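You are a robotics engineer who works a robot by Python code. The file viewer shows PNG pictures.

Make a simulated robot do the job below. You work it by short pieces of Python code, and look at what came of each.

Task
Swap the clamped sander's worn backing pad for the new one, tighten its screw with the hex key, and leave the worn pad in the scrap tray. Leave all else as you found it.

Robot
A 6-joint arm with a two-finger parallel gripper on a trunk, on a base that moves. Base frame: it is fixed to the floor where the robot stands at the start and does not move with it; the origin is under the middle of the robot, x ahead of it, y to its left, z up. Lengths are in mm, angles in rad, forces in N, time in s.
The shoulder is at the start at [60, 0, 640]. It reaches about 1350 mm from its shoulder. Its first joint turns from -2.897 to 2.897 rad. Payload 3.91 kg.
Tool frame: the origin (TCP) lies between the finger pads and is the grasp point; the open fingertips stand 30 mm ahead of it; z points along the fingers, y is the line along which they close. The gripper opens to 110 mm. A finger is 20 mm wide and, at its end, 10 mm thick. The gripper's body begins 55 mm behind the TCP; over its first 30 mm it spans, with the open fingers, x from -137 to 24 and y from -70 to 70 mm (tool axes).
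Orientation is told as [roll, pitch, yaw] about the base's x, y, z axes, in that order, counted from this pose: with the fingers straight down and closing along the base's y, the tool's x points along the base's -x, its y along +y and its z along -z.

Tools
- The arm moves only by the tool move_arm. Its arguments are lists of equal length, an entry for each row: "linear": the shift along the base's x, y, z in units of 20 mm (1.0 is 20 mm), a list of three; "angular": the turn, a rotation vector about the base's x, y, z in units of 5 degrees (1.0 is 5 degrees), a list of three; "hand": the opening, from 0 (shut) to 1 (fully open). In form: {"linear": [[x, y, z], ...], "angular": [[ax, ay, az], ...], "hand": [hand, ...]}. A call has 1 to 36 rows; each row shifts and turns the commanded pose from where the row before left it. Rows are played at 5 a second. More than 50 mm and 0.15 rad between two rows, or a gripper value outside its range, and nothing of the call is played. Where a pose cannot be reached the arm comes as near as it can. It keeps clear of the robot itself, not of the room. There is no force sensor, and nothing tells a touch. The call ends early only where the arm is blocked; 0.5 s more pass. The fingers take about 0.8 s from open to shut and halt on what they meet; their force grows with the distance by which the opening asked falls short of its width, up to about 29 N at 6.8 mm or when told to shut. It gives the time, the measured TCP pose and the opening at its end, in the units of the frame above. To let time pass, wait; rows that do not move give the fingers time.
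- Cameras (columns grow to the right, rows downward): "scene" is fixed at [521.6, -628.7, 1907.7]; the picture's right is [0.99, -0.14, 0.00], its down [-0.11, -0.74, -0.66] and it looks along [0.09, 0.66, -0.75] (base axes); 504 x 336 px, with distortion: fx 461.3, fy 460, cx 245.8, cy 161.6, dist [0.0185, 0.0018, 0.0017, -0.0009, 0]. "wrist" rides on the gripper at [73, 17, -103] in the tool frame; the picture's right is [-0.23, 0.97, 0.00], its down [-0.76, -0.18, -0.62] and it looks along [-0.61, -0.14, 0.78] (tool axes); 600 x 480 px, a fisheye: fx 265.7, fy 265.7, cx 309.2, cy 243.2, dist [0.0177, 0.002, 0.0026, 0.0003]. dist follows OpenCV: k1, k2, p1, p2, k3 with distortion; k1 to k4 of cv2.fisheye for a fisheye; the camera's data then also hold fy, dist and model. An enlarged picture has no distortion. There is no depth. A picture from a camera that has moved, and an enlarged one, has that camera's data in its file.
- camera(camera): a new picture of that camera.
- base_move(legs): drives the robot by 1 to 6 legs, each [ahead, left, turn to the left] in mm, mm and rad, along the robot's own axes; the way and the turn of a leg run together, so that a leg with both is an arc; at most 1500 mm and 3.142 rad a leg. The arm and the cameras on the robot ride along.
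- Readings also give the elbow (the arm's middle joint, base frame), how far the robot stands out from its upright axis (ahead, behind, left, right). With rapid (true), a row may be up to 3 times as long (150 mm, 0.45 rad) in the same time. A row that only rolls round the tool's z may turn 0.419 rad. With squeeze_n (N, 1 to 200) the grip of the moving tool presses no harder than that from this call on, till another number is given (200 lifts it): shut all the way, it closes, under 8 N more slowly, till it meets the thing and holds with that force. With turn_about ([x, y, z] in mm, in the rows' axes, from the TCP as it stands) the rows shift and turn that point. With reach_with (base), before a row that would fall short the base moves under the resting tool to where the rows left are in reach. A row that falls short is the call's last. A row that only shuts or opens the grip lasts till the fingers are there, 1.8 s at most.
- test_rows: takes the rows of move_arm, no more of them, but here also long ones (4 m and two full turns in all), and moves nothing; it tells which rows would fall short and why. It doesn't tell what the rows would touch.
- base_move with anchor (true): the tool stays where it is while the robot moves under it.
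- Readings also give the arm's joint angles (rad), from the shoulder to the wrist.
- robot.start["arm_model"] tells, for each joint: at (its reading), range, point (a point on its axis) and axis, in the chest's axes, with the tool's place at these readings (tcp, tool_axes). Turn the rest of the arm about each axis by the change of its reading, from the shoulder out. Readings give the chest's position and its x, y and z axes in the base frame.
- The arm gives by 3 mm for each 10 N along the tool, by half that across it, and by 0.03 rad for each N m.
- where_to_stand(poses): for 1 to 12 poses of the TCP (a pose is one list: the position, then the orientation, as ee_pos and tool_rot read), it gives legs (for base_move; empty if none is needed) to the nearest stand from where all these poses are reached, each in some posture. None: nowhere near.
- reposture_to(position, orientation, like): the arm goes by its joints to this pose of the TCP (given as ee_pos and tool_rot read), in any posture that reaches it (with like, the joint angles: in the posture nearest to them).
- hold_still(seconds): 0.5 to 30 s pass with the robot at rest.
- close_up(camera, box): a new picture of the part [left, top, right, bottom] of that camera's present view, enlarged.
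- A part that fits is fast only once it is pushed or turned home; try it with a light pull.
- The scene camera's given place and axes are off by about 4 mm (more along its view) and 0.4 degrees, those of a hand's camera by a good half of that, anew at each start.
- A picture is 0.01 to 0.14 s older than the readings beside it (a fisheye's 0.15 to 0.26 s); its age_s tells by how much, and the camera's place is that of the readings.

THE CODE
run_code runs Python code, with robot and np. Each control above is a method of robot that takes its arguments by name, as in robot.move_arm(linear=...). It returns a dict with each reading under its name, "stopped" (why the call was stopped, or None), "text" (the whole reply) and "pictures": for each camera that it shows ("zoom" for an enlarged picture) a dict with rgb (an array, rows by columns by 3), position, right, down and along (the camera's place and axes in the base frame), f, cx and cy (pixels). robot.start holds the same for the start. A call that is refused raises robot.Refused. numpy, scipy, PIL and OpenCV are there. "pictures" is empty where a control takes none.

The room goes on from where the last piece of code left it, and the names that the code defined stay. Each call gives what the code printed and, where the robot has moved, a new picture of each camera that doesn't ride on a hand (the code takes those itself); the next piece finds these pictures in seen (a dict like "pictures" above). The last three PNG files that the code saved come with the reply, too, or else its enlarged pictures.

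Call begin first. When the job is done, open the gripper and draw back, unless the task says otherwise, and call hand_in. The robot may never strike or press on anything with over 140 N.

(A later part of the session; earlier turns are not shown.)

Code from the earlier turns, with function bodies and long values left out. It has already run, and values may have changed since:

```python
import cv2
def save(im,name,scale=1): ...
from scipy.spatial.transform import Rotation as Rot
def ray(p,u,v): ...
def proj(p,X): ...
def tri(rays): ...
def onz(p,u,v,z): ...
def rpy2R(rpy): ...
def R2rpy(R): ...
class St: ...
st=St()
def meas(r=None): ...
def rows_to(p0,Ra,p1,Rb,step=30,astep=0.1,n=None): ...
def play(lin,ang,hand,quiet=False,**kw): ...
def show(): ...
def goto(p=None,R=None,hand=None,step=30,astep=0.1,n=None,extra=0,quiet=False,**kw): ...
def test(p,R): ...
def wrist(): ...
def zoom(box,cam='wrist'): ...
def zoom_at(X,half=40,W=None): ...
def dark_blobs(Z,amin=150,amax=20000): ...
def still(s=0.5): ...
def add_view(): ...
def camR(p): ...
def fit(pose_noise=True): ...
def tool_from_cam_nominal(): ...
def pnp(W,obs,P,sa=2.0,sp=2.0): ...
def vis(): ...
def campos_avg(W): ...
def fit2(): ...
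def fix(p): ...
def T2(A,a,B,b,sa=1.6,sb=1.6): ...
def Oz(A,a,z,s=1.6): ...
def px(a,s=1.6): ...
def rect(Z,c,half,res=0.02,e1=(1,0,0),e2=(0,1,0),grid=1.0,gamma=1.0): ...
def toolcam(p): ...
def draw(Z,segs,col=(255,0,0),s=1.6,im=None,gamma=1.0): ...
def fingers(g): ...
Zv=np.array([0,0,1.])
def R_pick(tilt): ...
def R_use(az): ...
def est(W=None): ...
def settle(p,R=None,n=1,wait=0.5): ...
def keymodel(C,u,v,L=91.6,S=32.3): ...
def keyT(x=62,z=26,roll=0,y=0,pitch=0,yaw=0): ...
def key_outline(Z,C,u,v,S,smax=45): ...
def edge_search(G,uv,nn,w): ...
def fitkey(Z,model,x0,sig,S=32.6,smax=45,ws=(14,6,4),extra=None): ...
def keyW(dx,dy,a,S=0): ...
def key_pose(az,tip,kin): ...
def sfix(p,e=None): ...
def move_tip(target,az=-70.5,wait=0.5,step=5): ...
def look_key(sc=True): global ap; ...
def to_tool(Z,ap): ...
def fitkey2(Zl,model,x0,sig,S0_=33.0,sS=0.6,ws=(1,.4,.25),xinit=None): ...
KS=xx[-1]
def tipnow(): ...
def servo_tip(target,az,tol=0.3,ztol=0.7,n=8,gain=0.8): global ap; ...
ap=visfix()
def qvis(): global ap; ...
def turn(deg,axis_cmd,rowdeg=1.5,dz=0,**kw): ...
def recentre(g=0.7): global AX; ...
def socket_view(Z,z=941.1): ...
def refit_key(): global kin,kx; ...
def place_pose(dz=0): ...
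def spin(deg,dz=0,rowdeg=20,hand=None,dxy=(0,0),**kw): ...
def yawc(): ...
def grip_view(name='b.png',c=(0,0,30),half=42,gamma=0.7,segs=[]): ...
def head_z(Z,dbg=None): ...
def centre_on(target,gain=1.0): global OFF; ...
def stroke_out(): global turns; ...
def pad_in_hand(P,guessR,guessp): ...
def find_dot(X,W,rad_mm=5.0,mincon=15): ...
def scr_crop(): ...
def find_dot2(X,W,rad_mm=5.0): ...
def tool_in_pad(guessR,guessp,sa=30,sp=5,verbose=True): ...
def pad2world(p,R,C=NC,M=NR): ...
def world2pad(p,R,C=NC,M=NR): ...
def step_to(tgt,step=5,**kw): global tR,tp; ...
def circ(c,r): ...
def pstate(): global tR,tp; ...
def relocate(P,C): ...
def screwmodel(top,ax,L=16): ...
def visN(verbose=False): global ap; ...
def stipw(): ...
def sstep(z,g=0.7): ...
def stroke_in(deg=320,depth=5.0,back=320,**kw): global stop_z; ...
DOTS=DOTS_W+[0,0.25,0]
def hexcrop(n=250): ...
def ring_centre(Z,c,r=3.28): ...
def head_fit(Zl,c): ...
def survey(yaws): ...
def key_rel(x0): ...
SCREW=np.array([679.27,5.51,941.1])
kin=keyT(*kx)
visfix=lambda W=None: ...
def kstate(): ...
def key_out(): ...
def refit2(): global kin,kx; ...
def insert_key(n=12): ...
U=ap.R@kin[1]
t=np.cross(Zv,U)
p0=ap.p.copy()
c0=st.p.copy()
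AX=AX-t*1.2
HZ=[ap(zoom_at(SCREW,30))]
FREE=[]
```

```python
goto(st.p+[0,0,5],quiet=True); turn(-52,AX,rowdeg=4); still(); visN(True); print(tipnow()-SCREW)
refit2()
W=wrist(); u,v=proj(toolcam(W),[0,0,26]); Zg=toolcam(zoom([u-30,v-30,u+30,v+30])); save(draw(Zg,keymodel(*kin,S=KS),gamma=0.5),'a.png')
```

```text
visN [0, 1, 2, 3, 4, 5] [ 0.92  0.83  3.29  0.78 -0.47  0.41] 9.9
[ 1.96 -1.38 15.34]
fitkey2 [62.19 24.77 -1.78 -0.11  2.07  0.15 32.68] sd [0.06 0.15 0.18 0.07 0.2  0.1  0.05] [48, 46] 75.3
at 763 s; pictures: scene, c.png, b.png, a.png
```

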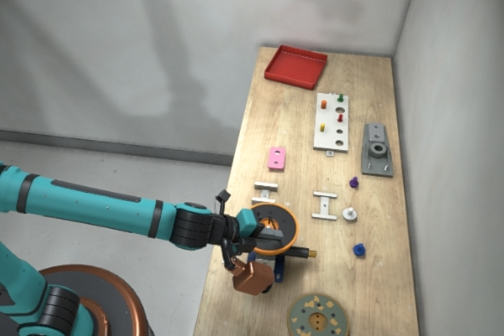

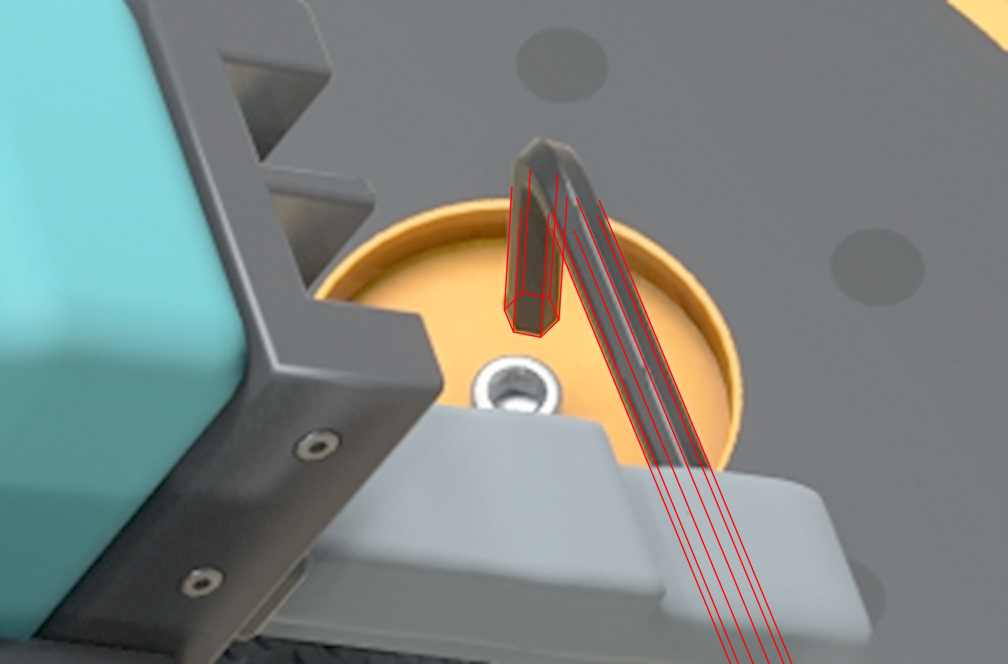

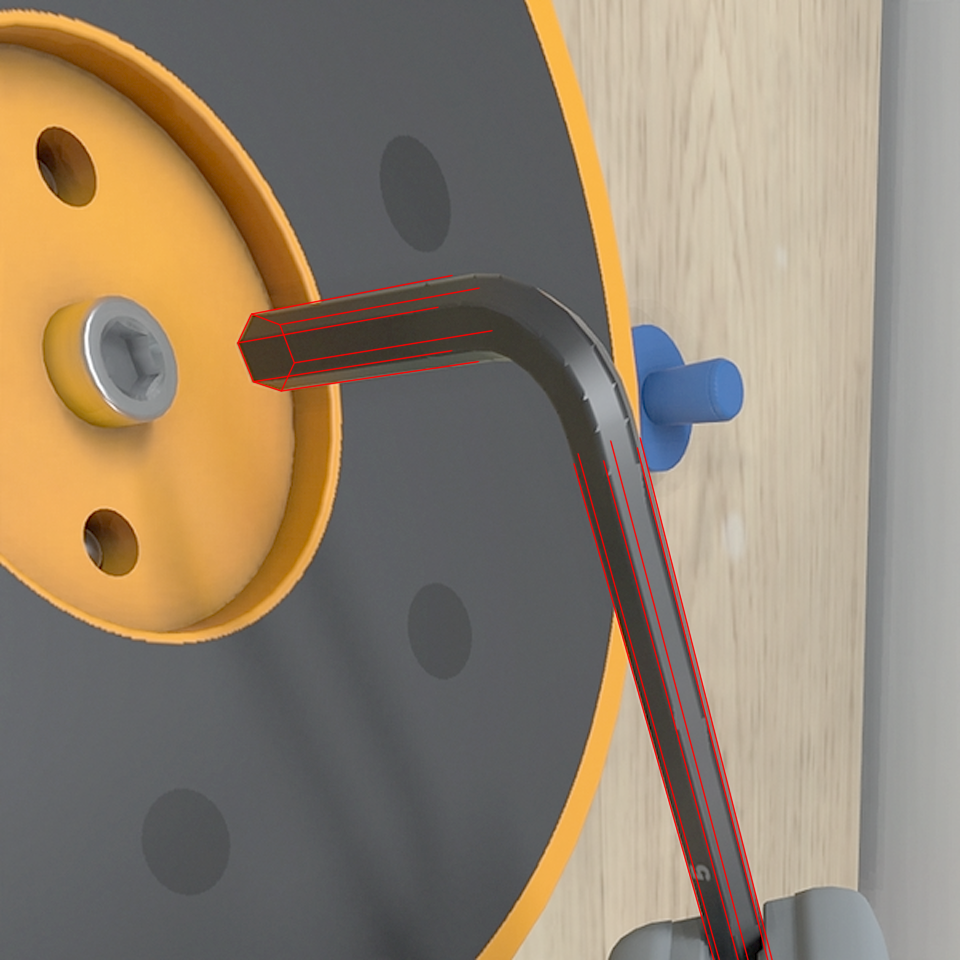

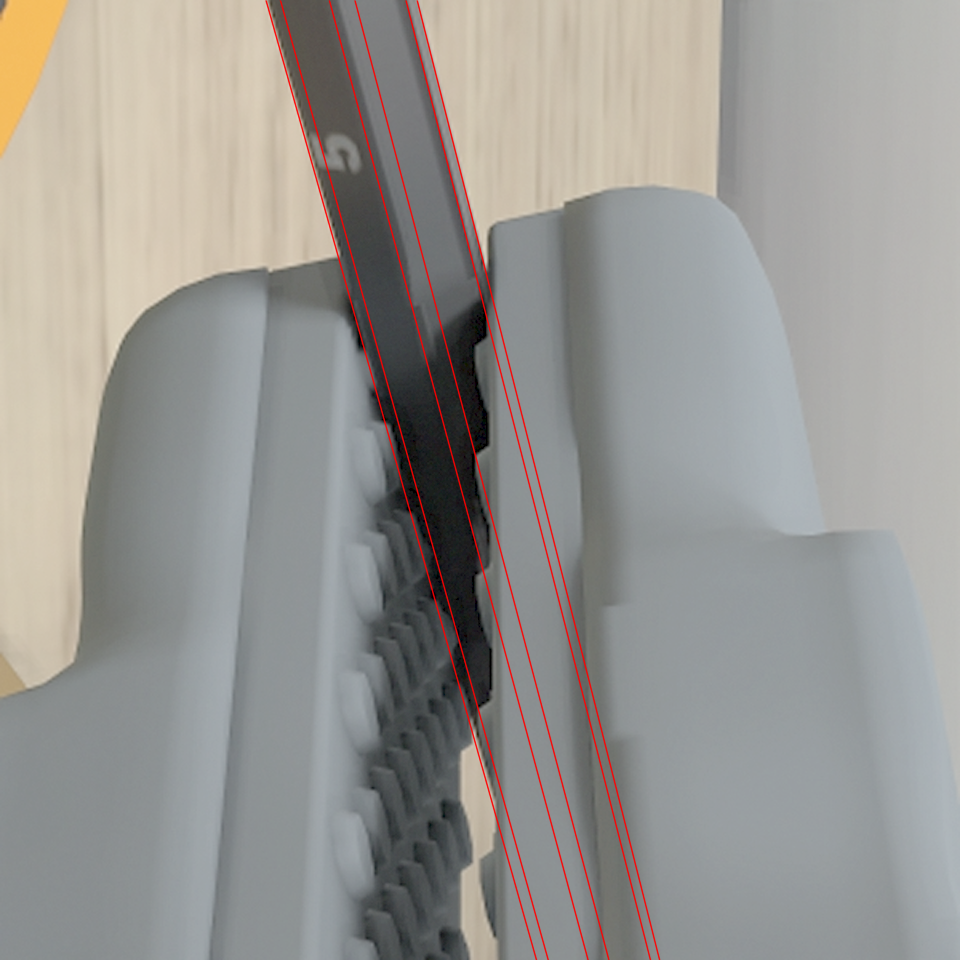

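```python
turn(53,AX,rowdeg=4); still(); visN(); FREE=[ap.p-st.p]
move_tip(SCREW+[0,0,4],az=-27.3); visN(); FREE.append(ap.p-st.p); print(tipnow()-SCREW)
servo_tip(SCREW+[0,0,1.5],-27.3,tol=0.4,n=4,gain=0.6); FREE.append(ap.p-st.p)
print(np.array(FREE)); FO=np.mean(FREE,0)
insert_key(); Z,Zs=look_key(False)
```

```text
[0.98 0.34 3.28]
   tip err [ 0.77 -0.57  0.1 ]
   tip err [-0.83 -0.17  0.35]
   tip err [0.35 0.2  0.05]
   tip err [-0.65 -0.11 -0.2 ]
[[-3.66  2.05  2.8 ]
 [-2.69  2.76  2.48]
 [-3.14  2.24  2.48]]
tip [0.48 0.22 1.06] true-cmd [-2.25  2.53  3.21]
tip [ 0.5  -0.2  -0.27] true-cmd [-2.08  2.18  2.91]
tip [ 0.18 -0.09 -0.92] true-cmd [-2.11  2.09  3.05]
tip [ 0.26  0.1  -2.5 ] true-cmd [-1.99  2.24  2.49]
tip [ 0.25  0.07 -2.51] true-cmd [-1.9   2.27  3.5 ]
tip [-0.05 -0.07 -3.32] true-cmd [-2.34  1.94  3.71]
seated
tip-screw [-0.04 -0.07 -3.33] az -27.71 V [-0.2   0.12] true-cmd [-2.33  1.94  3.69] gap 4.3
at 779 s; pictures: scene, b.png
```

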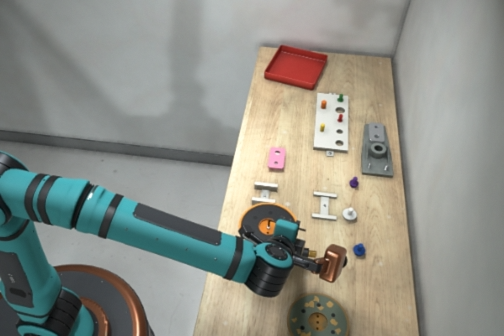

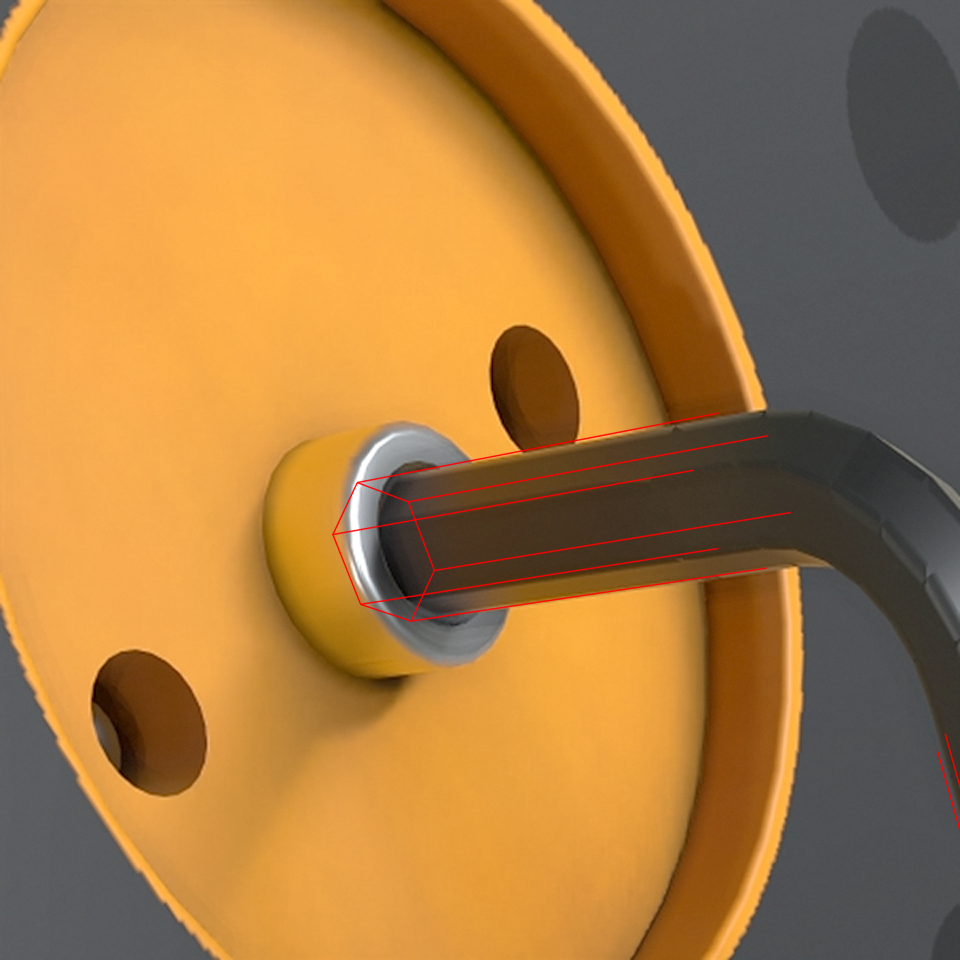

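```python
FO=np.array([-2.8,2.1,2.8]); AX=SCREW-np.array([-2.4,2.0,0])
W=wrist(); u5,v5=proj(toolcam(W),[17.5,0,24.7]); BOX5=[u5-30,v5-30,u5+30,v5+30]
Z5=zoom(BOX5); g5=Z5['rgb'].mean(2).astype(np.float32); c5=proj(toolcam(Z5),kin[0]+44.6*kin[1]+2.5*np.cross(kin[2],kin[1])).astype(int)
T5=g5[c5[1]-22:c5[1]+22,c5[0]-20:c5[0]+20]
def creep():
    g=zoom(BOX5)['rgb'].mean(2).astype(np.float32); m=cv2.matchTemplate(g[c5[1]-90:c5[1]+90,c5[0]-90:c5[0]+90],T5,cv2.TM_CCOEFF_NORMED); _,mx,_,loc=cv2.minMaxLoc(m)
    return np.array([loc[0]+20-90,loc[1]+22-90]),round(mx,2)
print('px per mm outward',proj(toolcam(Z5),[17.5,0,25.7])-proj(toolcam(Z5),[17.5,0,24.7]),creep())
TL=[]
def tstate():
    visN(); C,u,v=kin; Uc=st.R@u; U=ap.R@u; t=np.cross(Zv,U); d=ap.p-st.p-FO; e=tipnow()-SCREW
    ac,at=np.degrees(np.arctan2(Uc[1],Uc[0])),np.degrees(np.arctan2(U[1],U[0])); lag=at-ac+0.25
    T=d@t/0.26*0.062+np.radians(lag)/0.03; cr=creep()
    print('cmd %.1f true %.1f lag %.2f'%(ac,at,lag),'tip r/t/z',np.array([e@U,e@t,e[2]]),'defl r/t/z',np.array([d@U,d@t,d[2]]),'T~%.2f'%T,'creep',cr,'gap',st.last['finger_gap'])
    TL.append((at,T)); return T,e@t,e@U,U,t,cr[0],e[2]
def tstep(deg):
    global AX
    T,et,er,U,t,cr,ez=TS
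    sh=-0.7*et*t-0.3*er*U; AX=AX+sh; goto(st.p+sh,quiet=True) if np.linalg.norm(sh)>0.15 else None
    if np.linalg.norm(sh)<=0.15: AX=AX-sh
    turn(-deg,AX,rowdeg=1); still(); return tstate()
TS=tstate()
for i in range(14):
    TS=tstep(2 if i<6 else 3)
    if TS[0]>1.3 or abs(TS[1])>1.8 or np.abs(TS[5]).max()>9 or TS[6]>-2.6: break
Z,Zs=look_key(False)
```

```text
px per mm outward [ 0.28 -7.  ] (array([0, 0]), 1.0)
cmd -27.5 true -27.7 lag 0.00 tip r/t/z [ 0.   -0.08 -3.33] defl r/t/z [0.48 0.08 0.9 ] T~0.02 creep (array([0, 0]), 1.0) gap 4.3
cmd -29.5 true -29.6 lag 0.13 tip r/t/z [ 0.01 -0.2  -3.4 ] defl r/t/z [0.69 0.11 0.58] T~0.10 creep (array([ 0, -1]), 0.99) gap 4.1
cmd -31.5 true -31.7 lag 0.05 tip r/t/z [-0.03  0.3  -3.26] defl r/t/z [0.5  0.56 0.9 ] T~0.16 creep (array([0, 1]), 0.99) gap 4.2
cmd -33.5 true -33.9 lag -0.22 tip r/t/z [-0.03  0.08 -3.32] defl r/t/z [0.13 0.27 1.22] T~-0.07 creep (array([0, 1]), 1.0) gap 4.2
cmd -35.5 true -35.2 lag 0.48 tip r/t/z [-0.05  0.04 -3.25] defl r/t/z [0.36 0.93 1.27] T~0.50 creep (array([-1,  0]), 0.99) gap 4.2
cmd -37.5 true -37.3 lag 0.40 tip r/t/z [-0.05  0.4  -3.27] defl r/t/z [0.44 0.96 0.95] T~0.46 creep (array([-1,  2]), 0.99) gap 4.1
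cmd -39.5 true -39.7 lag -0.00 tip r/t/z [-0.08  0.5  -3.3 ] defl r/t/z [0.1  1.04 1.15] T~0.25 creep (array([-2,  1]), 0.99) gap 4.1
cmd -42.5 true -42.6 lag 0.07 tip r/t/z [-0.06  0.2  -3.27] defl r/t/z [0.03 1.4  1.33] T~0.38 creep (array([-1,  2]), 0.98) gap 4.1
cmd -45.5 true -45.7 lag 0.04 tip r/t/z [-0.07  0.25 -3.3 ] defl r/t/z [-0.03  1.39  1.26] T~0.35 creep (array([-1,  2]), 0.98) gap 4.1
cmd -48.5 true -48.5 lag 0.20 tip r/t/z [-0.06  0.45 -3.3 ] defl r/t/z [0.02 1.59 1.02] T~0.50 creep (array([-1,  1]), 0.98) gap 4.1
cmd -51.5 true -51.7 lag 0.05 tip r/t/z [-0.1   0.3  -3.26] defl r/t/z [-0.16  1.91  1.16] T~0.48 creep (array([-1,  2]), 0.98) gap 4.1
cmd -54.5 true -54.7 lag 0.02 tip r/t/z [-0.12  0.22 -3.18] defl r/t/z [-0.31  2.03  1.25] T~0.49 creep (array([-1,  2]), 0.98) gap 4.1
cmd -57.5 true -57.6 lag 0.13 tip r/t/z [-0.05  0.31 -3.37] defl r/t/z [-0.23  2.14  0.82] T~0.58 creep (array([0, 3]), 0.99) gap 4.1
cmd -60.5 true -60.8 lag -0.07 tip r/t/z [-0.06  0.36 -3.33] defl r/t/z [-0.58  2.1   1.01] T~0.46 creep (array([0, 3]), 0.98) gap 4.1
cmd -63.5 true -63.7 lag 0.02 tip r/t/z [-0.   -0.08 -3.41] defl r/t/z [-0.58  1.94  0.85] T~0.48 creep (array([ 0, -1]), 0.98) gap 4.1
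tip-screw [-0.06 -0.02 -3.43] az -63.67 V [0.41 0.25] true-cmd [-1.29  3.49  3.62] gap 4.1
at 802 s; pictures: scene, b.png
```

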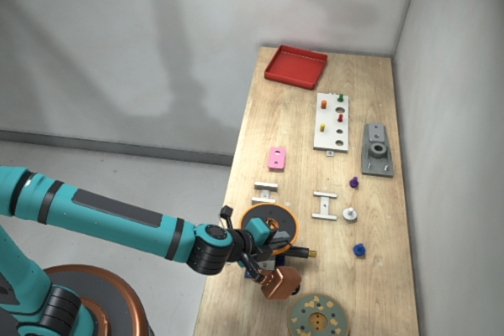

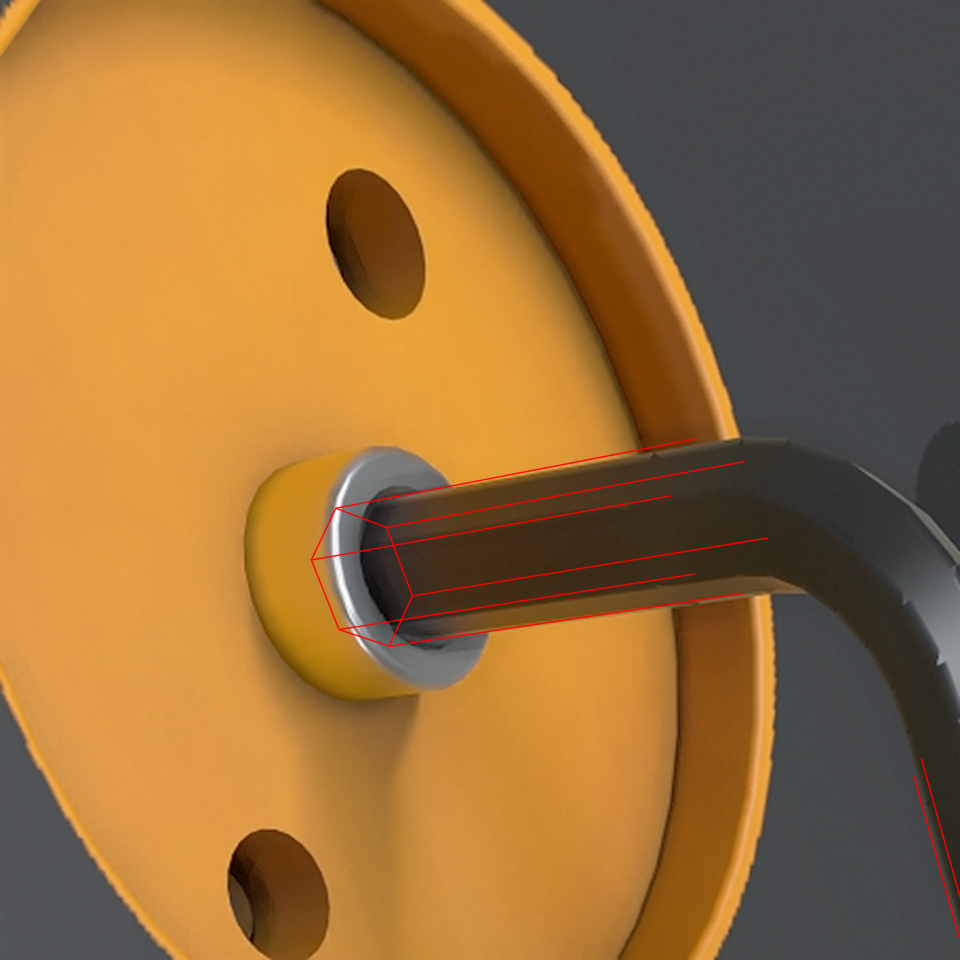

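```python
for i in range(11):
    TS=tstep(3)
    if TS[0]>1.3 or abs(TS[1])>1.8 or np.abs(TS[5]).max()>9 or TS[6]>-2.6: break
print(st.last['joint angles']); Z,Zs=look_key(True)
```

```text
cmd -66.5 true -66.7 lag 0.04 tip r/t/z [-0.1  -0.04 -3.24] defl r/t/z [-0.79  2.1   1.07] T~0.53 creep (array([0, 1]), 0.99) gap 4.1
visN [0, 1, 2, 3, 4, 5] [ 1.32  0.9   7.27  0.59 -1.   -0.73] 30.7
cmd -69.5 true -69.5 lag 0.22 tip r/t/z [ 0.03 -0.16 -3.45] defl r/t/z [-0.62  2.22  0.79] T~0.66 creep (array([ 0, -1]), 0.99) gap 4.1
cmd -72.5 true -72.5 lag 0.25 tip r/t/z [-0.    0.18 -3.43] defl r/t/z [-1.05  2.57  1.24] T~0.76 creep (array([0, 1]), 1.0) gap 4.1
cmd -75.5 true -75.5 lag 0.22 tip r/t/z [ 0.06  0.33 -3.57] defl r/t/z [-0.81  2.42  0.56] T~0.70 creep (array([0, 0]), 0.99) gap 4.1
visN [0, 1, 3, 4, 5] [ 0.63 -0.99  7.73  0.6  -0.8   0.59] 32.5
cmd -78.5 true -78.2 lag 0.47 tip r/t/z [ 0.11  0.45 -3.62] defl r/t/z [-0.76  2.86  0.43] T~0.95 creep (array([0, 0]), 0.99) gap 4.1
cmd -81.5 true -81.2 lag 0.54 tip r/t/z [ 0.07  0.2  -3.36] defl r/t/z [-0.82  3.31  0.79] T~1.10 creep (array([-1,  0]), 0.98) gap 4.1
cmd -84.5 true -84.0 lag 0.66 tip r/t/z [ 0.14  0.35 -3.46] defl r/t/z [-0.75  3.54  0.56] T~1.23 creep (array([-1,  0]), 0.99) gap 4.1
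cmd -87.5 true -87.2 lag 0.50 tip r/t/z [ 0.2   0.79 -3.58] defl r/t/z [-0.98  3.83  0.54] T~1.20 creep (array([-1,  1]), 0.99) gap 4.1
visN [0, 1, 3, 5] [-1.44  0.77  9.62  1.12 -0.75 -0.66] 48.2
cmd -90.5 true -90.3 lag 0.45 tip r/t/z [ 0.3   0.46 -3.73] defl r/t/z [-0.96  3.84  0.28] T~1.18 creep (array([0, 0]), 0.99) gap 4.1
cmd -93.5 true -93.0 lag 0.66 tip r/t/z [ 0.22  0.23 -3.43] defl r/t/z [-1.01  4.04  0.53] T~1.35 creep (array([ 0, -1]), 0.99) gap 4.1
[0.091, -0.272, 0.0, 2.171, -0.04, 0.215, 1.597]
tip-screw [ 0.22 -0.21 -3.43] az -93.05 V [0.51 0.29] true-cmd [1.28 2.89 3.33] gap 4.1
at 819 s; pictures: scene, b.png, c.png
```

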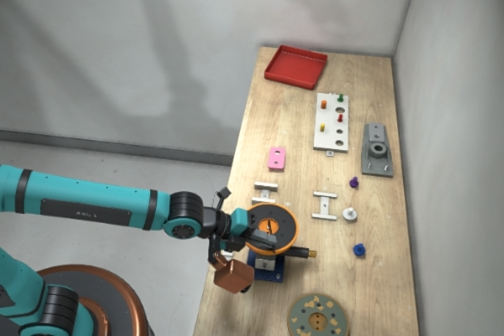

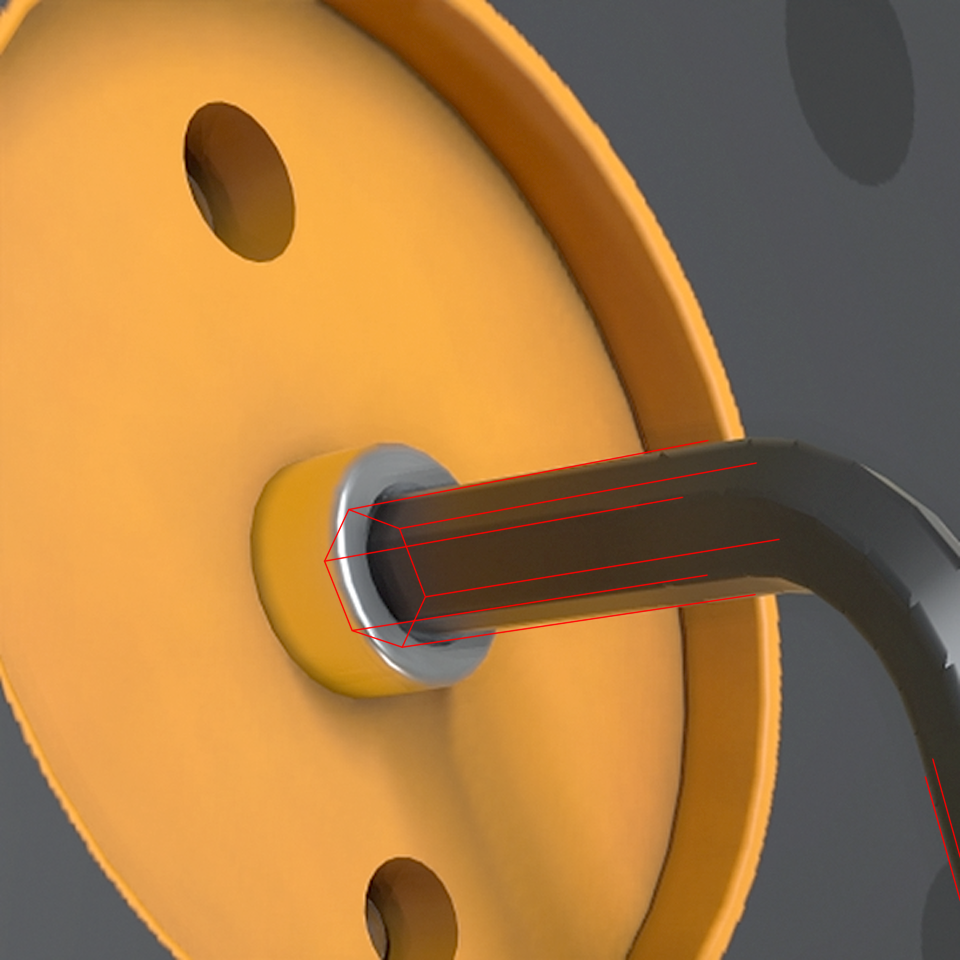

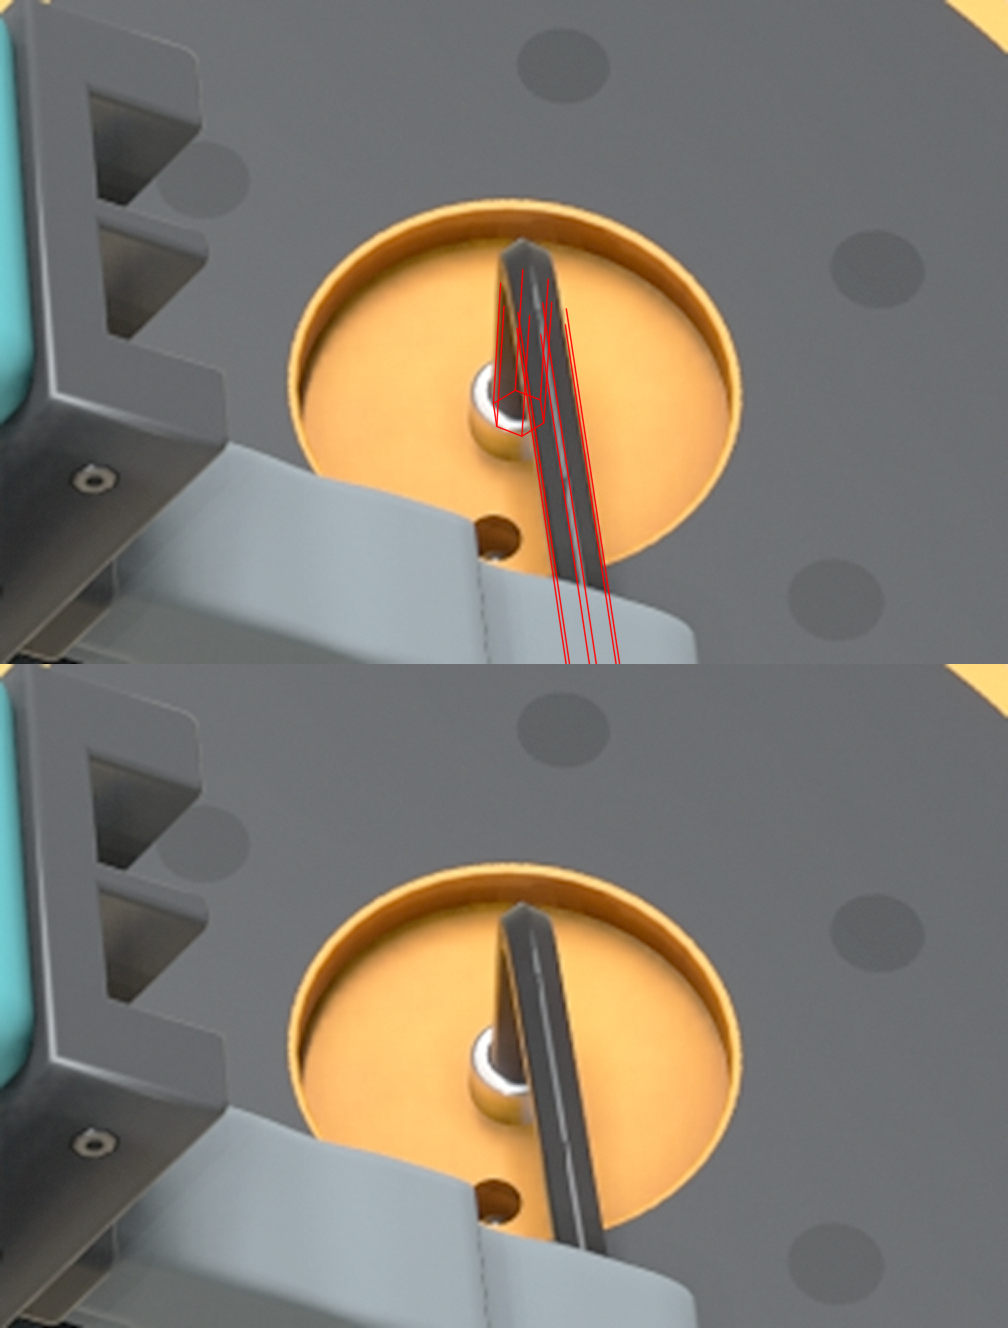

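```python
DOTS=SCREW*[1,1,0]+(DOTS-SCREW*[1,1,0])@Rot.from_euler('z',-0.0065).as_matrix().T
def unload_and_out():
    global AX
    T,et,er,U,t,cr,ez=tstate(); d=ap.p-st.p-FO; d[2]=0; d=d-0.4*t
    goto(st.p+d,step=1,quiet=True); AX=AX+d; still(); tstate()
    turn(2.0,AX); still(); tstate()
    for i in range(3):
        goto(st.p+[0,0,2],step=1,quiet=True); still(); tstate()
    goto(st.p+[0,0,15],step=5,quiet=True); still(); visN()
unload_and_out()
HZ=[ap(zoom_at(SCREW,30))]; FREE=[ap.p-st.p]
turn(12,AX,rowdeg=3); still(); visN(True); HZ.append(ap(zoom_at(SCREW,30))); FREE.append(ap.p-st.p)
refit2()
for k in range(3):
    turn(18,AX,rowdeg=4); still(); visN(); FREE.append(ap.p-st.p)
HZ.append(ap(zoom_at(SCREW,30))); print(np.array(FREE))
X,e=head_fit(HZ,[679.27,5.51,941.1]); print(X,e)
save(np.hstack([rect(Z,X,6.5,0.026) for Z in HZ]),'a.png')
```

```text
cmd -93.5 true -93.4 lag 0.31 tip r/t/z [ 0.21  0.22 -3.42] defl r/t/z [-1.14  3.65  0.51] T~1.05 creep (array([ 0, -1]), 0.99) gap 4.1
cmd -93.5 true -93.4 lag 0.34 tip r/t/z [ 0.25 -0.17 -3.35] defl r/t/z [-0.13  0.4   1.01] T~0.30 creep (array([ 0, -3]), 0.99) gap 4.1
cmd -91.5 true -91.7 lag 0.01 tip r/t/z [ 0.25 -0.19 -3.36] defl r/t/z [-0.02  0.06  0.67] T~0.02 creep (array([ 0, -2]), 0.99) gap 4.1
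cmd -91.5 true -91.7 lag 0.03 tip r/t/z [ 0.25 -0.19 -3.3 ] defl r/t/z [-0.07  0.16 -1.14] T~0.06 creep (array([-1, -4]), 0.98) gap 4.1
cmd -91.5 true -91.7 lag 0.04 tip r/t/z [ 0.12 -0.62 -1.6 ] defl r/t/z [-0.26 -0.19 -1.3 ] T~-0.02 creep (array([-2, -4]), 0.99) gap 4.1
cmd -91.5 true -91.8 lag -0.08 tip r/t/z [0.63 0.59 2.  ] defl r/t/z [0.22 0.78 0.24] T~0.14 creep (array([-2, -4]), 0.98) gap 4.1
visN [0, 1, 2, 3, 4, 5] [-0.11  0.66  0.23 -0.09 -0.36  0.97] 6.8
fitkey2 [62.28 25.52 -2.73 -0.07  2.72  0.08 32.68] sd [0.06 0.15 0.18 0.07 0.19 0.1  0.05] [47, 45] 69.8
[[-2.84  1.28  3.17]
 [-3.97  2.2   2.95]
 [-2.96  1.77  2.61]
 [-3.03  1.49  2.72]
 [-3.78  1.02  2.66]]
[679.43   5.53 941.13] [0.02264527558298565, 0.02586024174600742, 0.011248599831405462]
at 836 s; pictures: scene, c.png, b.png, a.png
```

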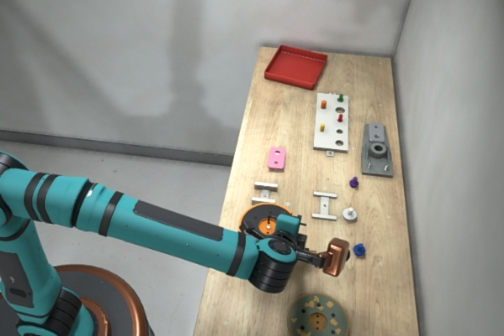

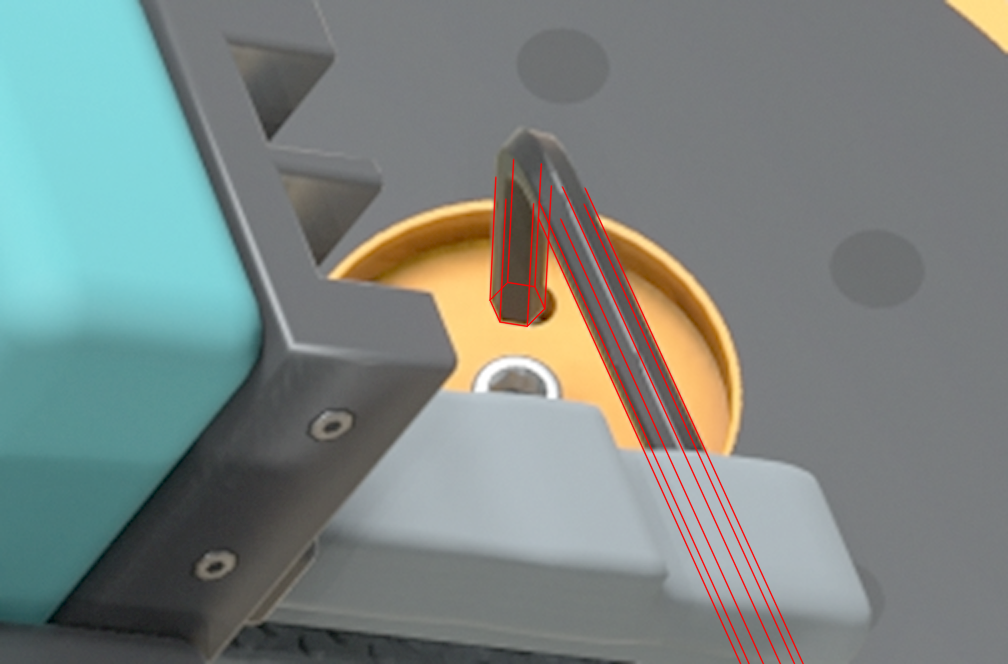

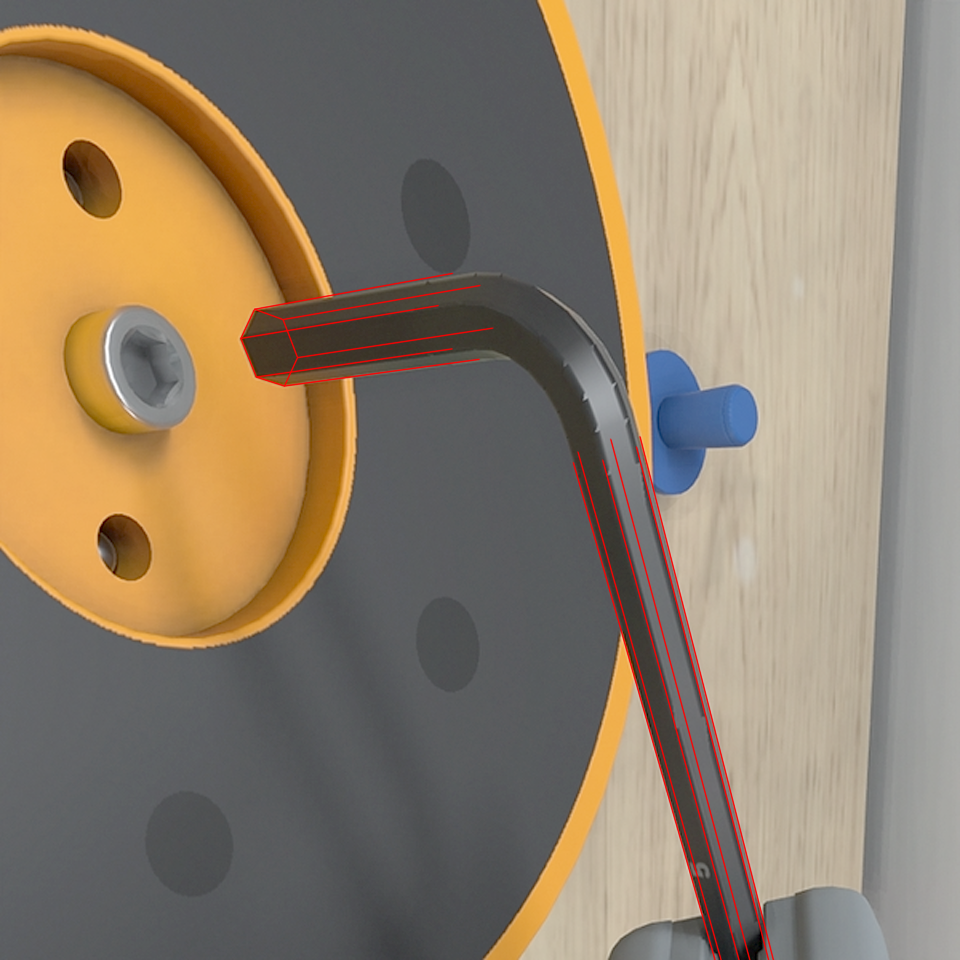

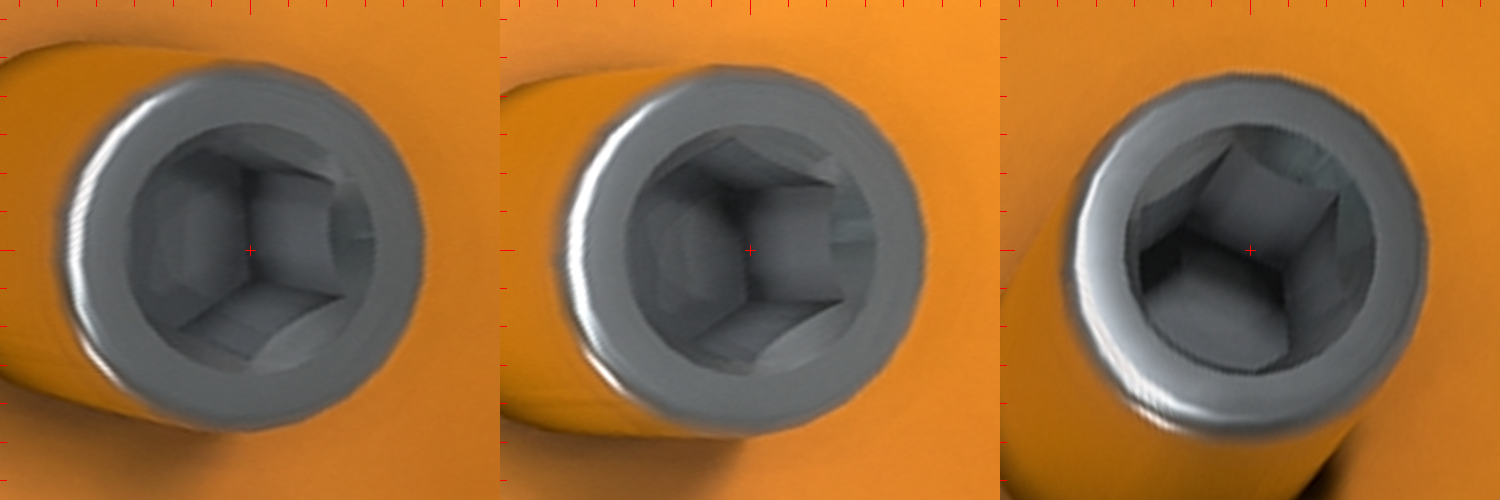

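```python
SCREW=np.array([679.4,5.52,941.1]); FO=np.mean(FREE,0)
move_tip(SCREW+[0,0,4],az=-24.6); visN(); FREE.append(ap.p-st.p); print(tipnow()-SCREW)
servo_tip(SCREW+[0,0,1.5],-24.6,tol=0.4,n=4,gain=0.6); FREE.append(ap.p-st.p)
FO=np.mean(FREE,0); print(FO)
ok=insert_key(); print(ok)
Z5=zoom(BOX5); g5=Z5['rgb'].mean(2).astype(np.float32); c5=proj(toolcam(Z5),kin[0]+44.6*kin[1]+2.5*np.cross(kin[2],kin[1])).astype(int); T5=g5[c5[1]-22:c5[1]+22,c5[0]-20:c5[0]+20]
Z,Zs=look_key(False)
```

```text
[0.24 1.02 3.95]
   tip err [0.1  0.56 0.6 ]
   tip err [0.11 0.03 0.3 ]
ok [-0.11 -0.03 -0.3 ]
[-3.37  1.73  2.86]
tip [ 0.36 -0.43  0.66] true-cmd [-2.94  2.03  3.05]
tip [ 0.39  0.09 -0.55] true-cmd [-2.73  2.35  2.78]
tip [ 0.17  0.04 -1.69] true-cmd [-2.76  2.23  2.5 ]
tip [ 0.17  0.03 -1.69] true-cmd [-2.7   2.23  3.5 ]
tip [ 0.12 -0.   -2.89] true-cmd [-2.63  2.15  3.19]
tip [-0.05 -0.05 -3.52] true-cmd [-3.06  1.81  3.59]
seated
True
tip-screw [-0.05 -0.04 -3.53] az -24.68 V [-0.39  0.18] true-cmd [-3.06  1.82  3.58] gap 4.1
at 845 s; pictures: scene, b.png
```

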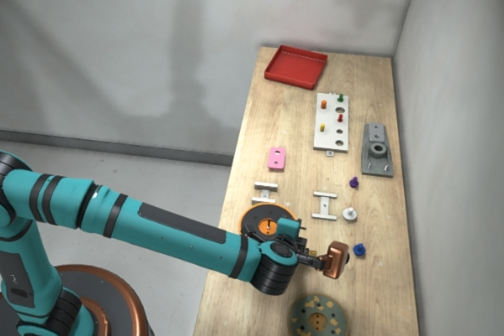

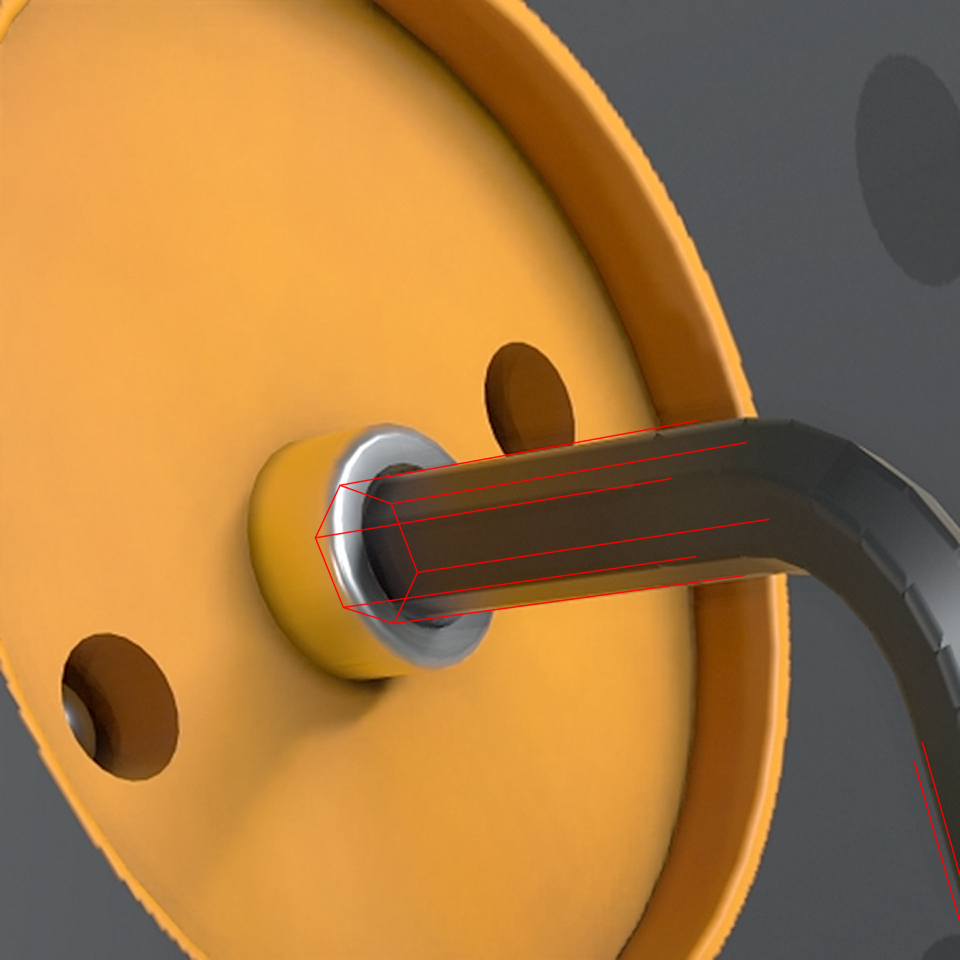

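```python
AX=SCREW-np.array([-3.1,1.85,0]); TS=tstate()
for i in range(20):
    TS=tstep(2)
    if TS[0]>2.0 or abs(TS[1])>2.0 or np.abs(TS[5]).max()>9 or TS[6]>-2.6: break
Z,Zs=look_key(False)
```

```text
cmd -24.2 true -24.7 lag -0.23 tip r/t/z [ 0.   -0.06 -3.53] defl r/t/z [0.25 0.22 0.72] T~-0.08 creep (array([0, 0]), 1.0) gap 4.1
cmd -26.2 true -26.5 lag -0.05 tip r/t/z [ 0.13  0.52 -3.68] defl r/t/z [0.47 1.   0.52] T~0.21 creep (array([0, 0]), 0.99) gap 4.1
cmd -28.2 true -28.6 lag -0.17 tip r/t/z [ 0.07  0.24 -3.61] defl r/t/z [0.19 1.07 0.92] T~0.15 creep (array([0, 0]), 1.0) gap 4.1
cmd -30.2 true -30.7 lag -0.25 tip r/t/z [ 0.01  0.45 -3.54] defl r/t/z [0.05 1.31 1.03] T~0.17 creep (array([0, 2]), 0.99) gap 4.1
cmd -32.2 true -32.4 lag 0.06 tip r/t/z [-0.11 -0.04 -3.23] defl r/t/z [0.06 1.39 1.23] T~0.37 creep (array([-2,  0]), 0.99) gap 4.1
cmd -34.2 true -34.3 lag 0.17 tip r/t/z [-0.05  0.69 -3.42] defl r/t/z [-0.01  2.03  1.15] T~0.58 creep (array([-2,  3]), 0.99) gap 4.1
cmd -36.2 true -36.3 lag 0.11 tip r/t/z [ 0.02  0.68 -3.57] defl r/t/z [-0.25  2.57  1.38] T~0.68 creep (array([-2,  2]), 0.99) gap 4.1
cmd -38.2 true -38.3 lag 0.19 tip r/t/z [-0.    0.68 -3.5 ] defl r/t/z [-0.24  3.2   1.38] T~0.87 creep (array([-2,  3]), 0.99) gap 4.1
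cmd -40.2 true -40.3 lag 0.11 tip r/t/z [ 0.11  0.51 -3.7 ] defl r/t/z [-0.01  3.32  0.78] T~0.86 creep (array([-2,  1]), 0.98) gap 4.1
cmd -42.2 true -42.3 lag 0.12 tip r/t/z [ 0.13  0.69 -3.72] defl r/t/z [-0.1   3.74  0.78] T~0.96 creep (array([-1,  2]), 0.98) gap 4.1
cmd -44.2 true -44.2 lag 0.20 tip r/t/z [ 0.11  0.48 -3.72] defl r/t/z [-0.23  4.18  0.91] T~1.11 creep (array([-1,  2]), 0.98) gap 4.1
cmd -46.2 true -46.3 lag 0.15 tip r/t/z [ 0.15  0.27 -3.75] defl r/t/z [-0.37  4.22  0.95] T~1.09 creep (array([-1,  1]), 0.98) gap 4.1
cmd -48.2 true -48.6 lag -0.12 tip r/t/z [-0.    0.37 -3.41] defl r/t/z [-0.57  4.18  1.04] T~0.92 creep (array([-2,  0]), 0.99) gap 4.1
cmd -50.2 true -50.4 lag 0.05 tip r/t/z [ 0.01  0.11 -3.49] defl r/t/z [-0.66  4.48  1.09] T~1.10 creep (array([-1,  0]), 0.98) gap 4.1
cmd -52.2 true -52.3 lag 0.17 tip r/t/z [-0.01  0.4  -3.42] defl r/t/z [-0.83  4.67  1.14] T~1.21 creep (array([-2, -1]), 0.98) gap 4.1
cmd -54.2 true -54.2 lag 0.25 tip r/t/z [-0.05  0.25 -3.33] defl r/t/z [-0.93  4.99  1.21] T~1.33 creep (array([-2, -1]), 0.99) gap 4.1
cmd -56.2 true -56.1 lag 0.35 tip r/t/z [ 0.01 -0.02 -3.42] defl r/t/z [-1.05  4.96  1.19] T~1.38 creep (array([-1, -2]), 0.98) gap 4.1
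cmd -58.2 true -58.1 lag 0.35 tip r/t/z [ 0.03 -0.02 -3.4 ] defl r/t/z [-1.16  4.92  1.17] T~1.37 creep (array([-1, -1]), 0.99) gap 4.1
cmd -60.2 true -60.3 lag 0.18 tip r/t/z [-0.08  0.   -3.22] defl r/t/z [-1.56  4.48  1.33] T~1.18 creep (array([-1, -2]), 0.99) gap 4.1
cmd -62.2 true -62.2 lag 0.26 tip r/t/z [-0.14 -0.02 -3.01] defl r/t/z [-1.65  4.68  1.49] T~1.27 creep (array([-2, -3]), 0.99) gap 4.1
cmd -64.2 true -64.0 lag 0.46 tip r/t/z [-0.12  0.3  -3.08] defl r/t/z [-1.66  5.23  1.4 ] T~1.51 creep (array([-2, -1]), 0.98) gap 4.1
tip-screw [ 0.22  0.25 -3.09] az -63.99 V [0.13 0.21] true-cmd [0.61 5.51 4.25] gap 4.1
at 874 s; pictures: scene, b.png
```

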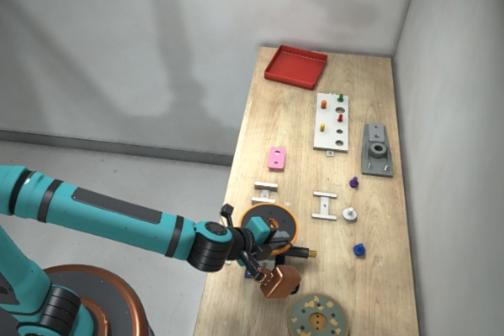

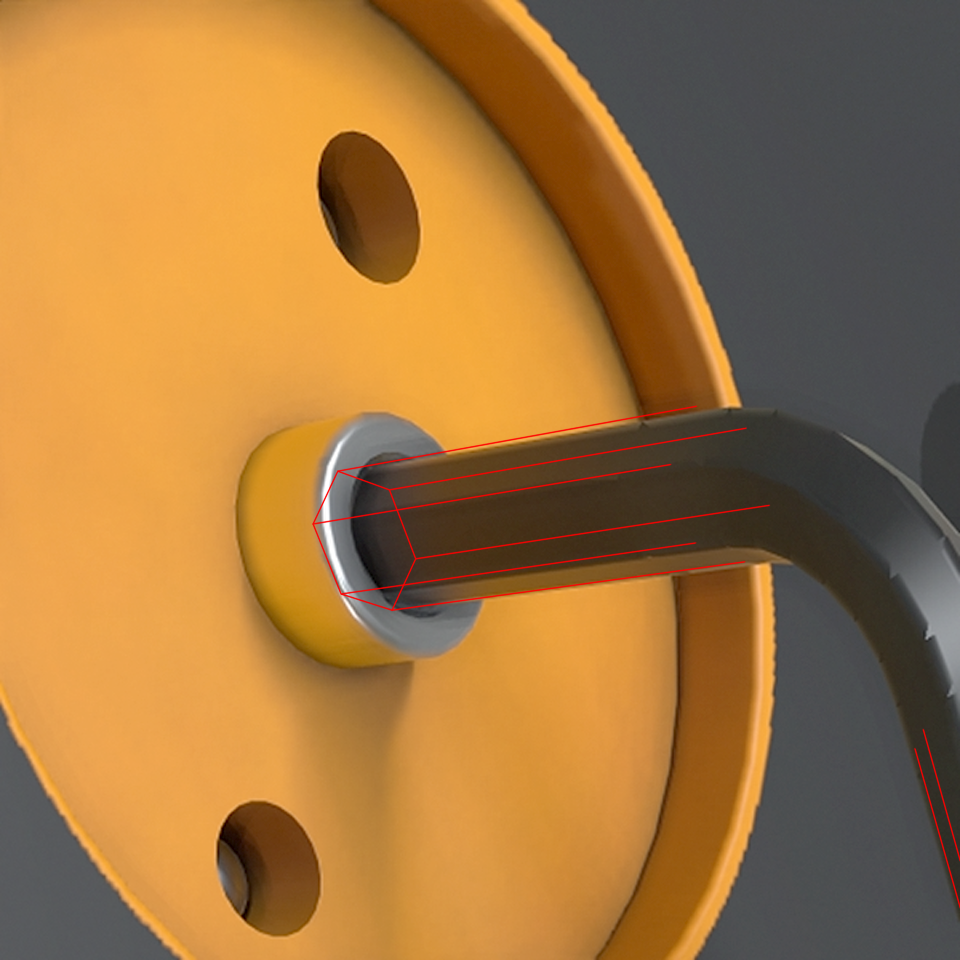

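```python
AX=SCREW-FO
goto(st.p-1.4*TS[3],quiet=True); still(); TS=tstate()
def tstep(deg):
    T,et,er,U,t,cr,ez=TS
    sh=-0.7*et*t
    if np.linalg.norm(sh)>0.15: goto(st.p+sh,quiet=True)
    turn(-deg,AX,rowdeg=1); still(); return tstate()
for i in range(17):
    TS=tstep(2)
    if TS[0]>2.15 or abs(TS[1])>2.0 or np.abs(TS[5]).max()>9 or TS[6]>-2.4: break
print(st.last['joint angles']); Z,Zs=look_key(True)
```

```text
cmd -64.2 true -64.2 lag 0.20 tip r/t/z [-0.05  0.12 -3.18] defl r/t/z [-0.29  4.81  1.3 ] T~1.26 creep (array([-2, -2]), 0.99) gap 4.1
cmd -66.2 true -66.0 lag 0.45 tip r/t/z [ 0.06  0.38 -3.41] defl r/t/z [-0.14  5.22  1.13] T~1.51 creep (array([-2, -2]), 0.99) gap 4.1
cmd -68.2 true -68.2 lag 0.21 tip r/t/z [ 0.15  0.6  -3.6 ] defl r/t/z [-0.15  5.41  0.9 ] T~1.41 creep (array([-2, -2]), 0.98) gap 4.1
cmd -70.2 true -70.2 lag 0.23 tip r/t/z [ 0.19  0.87 -3.65] defl r/t/z [-0.25  5.94  0.98] T~1.55 creep (array([-1, -1]), 0.98) gap 4.1
cmd -72.2 true -72.0 lag 0.42 tip r/t/z [ 0.19  2.41 -3.65] defl r/t/z [-0.38  8.03  1.19] T~2.16 creep (array([-3,  2]), 0.98) gap 4.2
[0.225, -0.204, 0.0, 2.11, 1.009, 0.476, 0.312]
tip-screw [ 2.35  0.54 -3.64] az -72.03 V [ 1.   -0.15] true-cmd [4.14 4.58 4.06] gap 4.2
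at 881 s; pictures: scene, b.png, c.png
```

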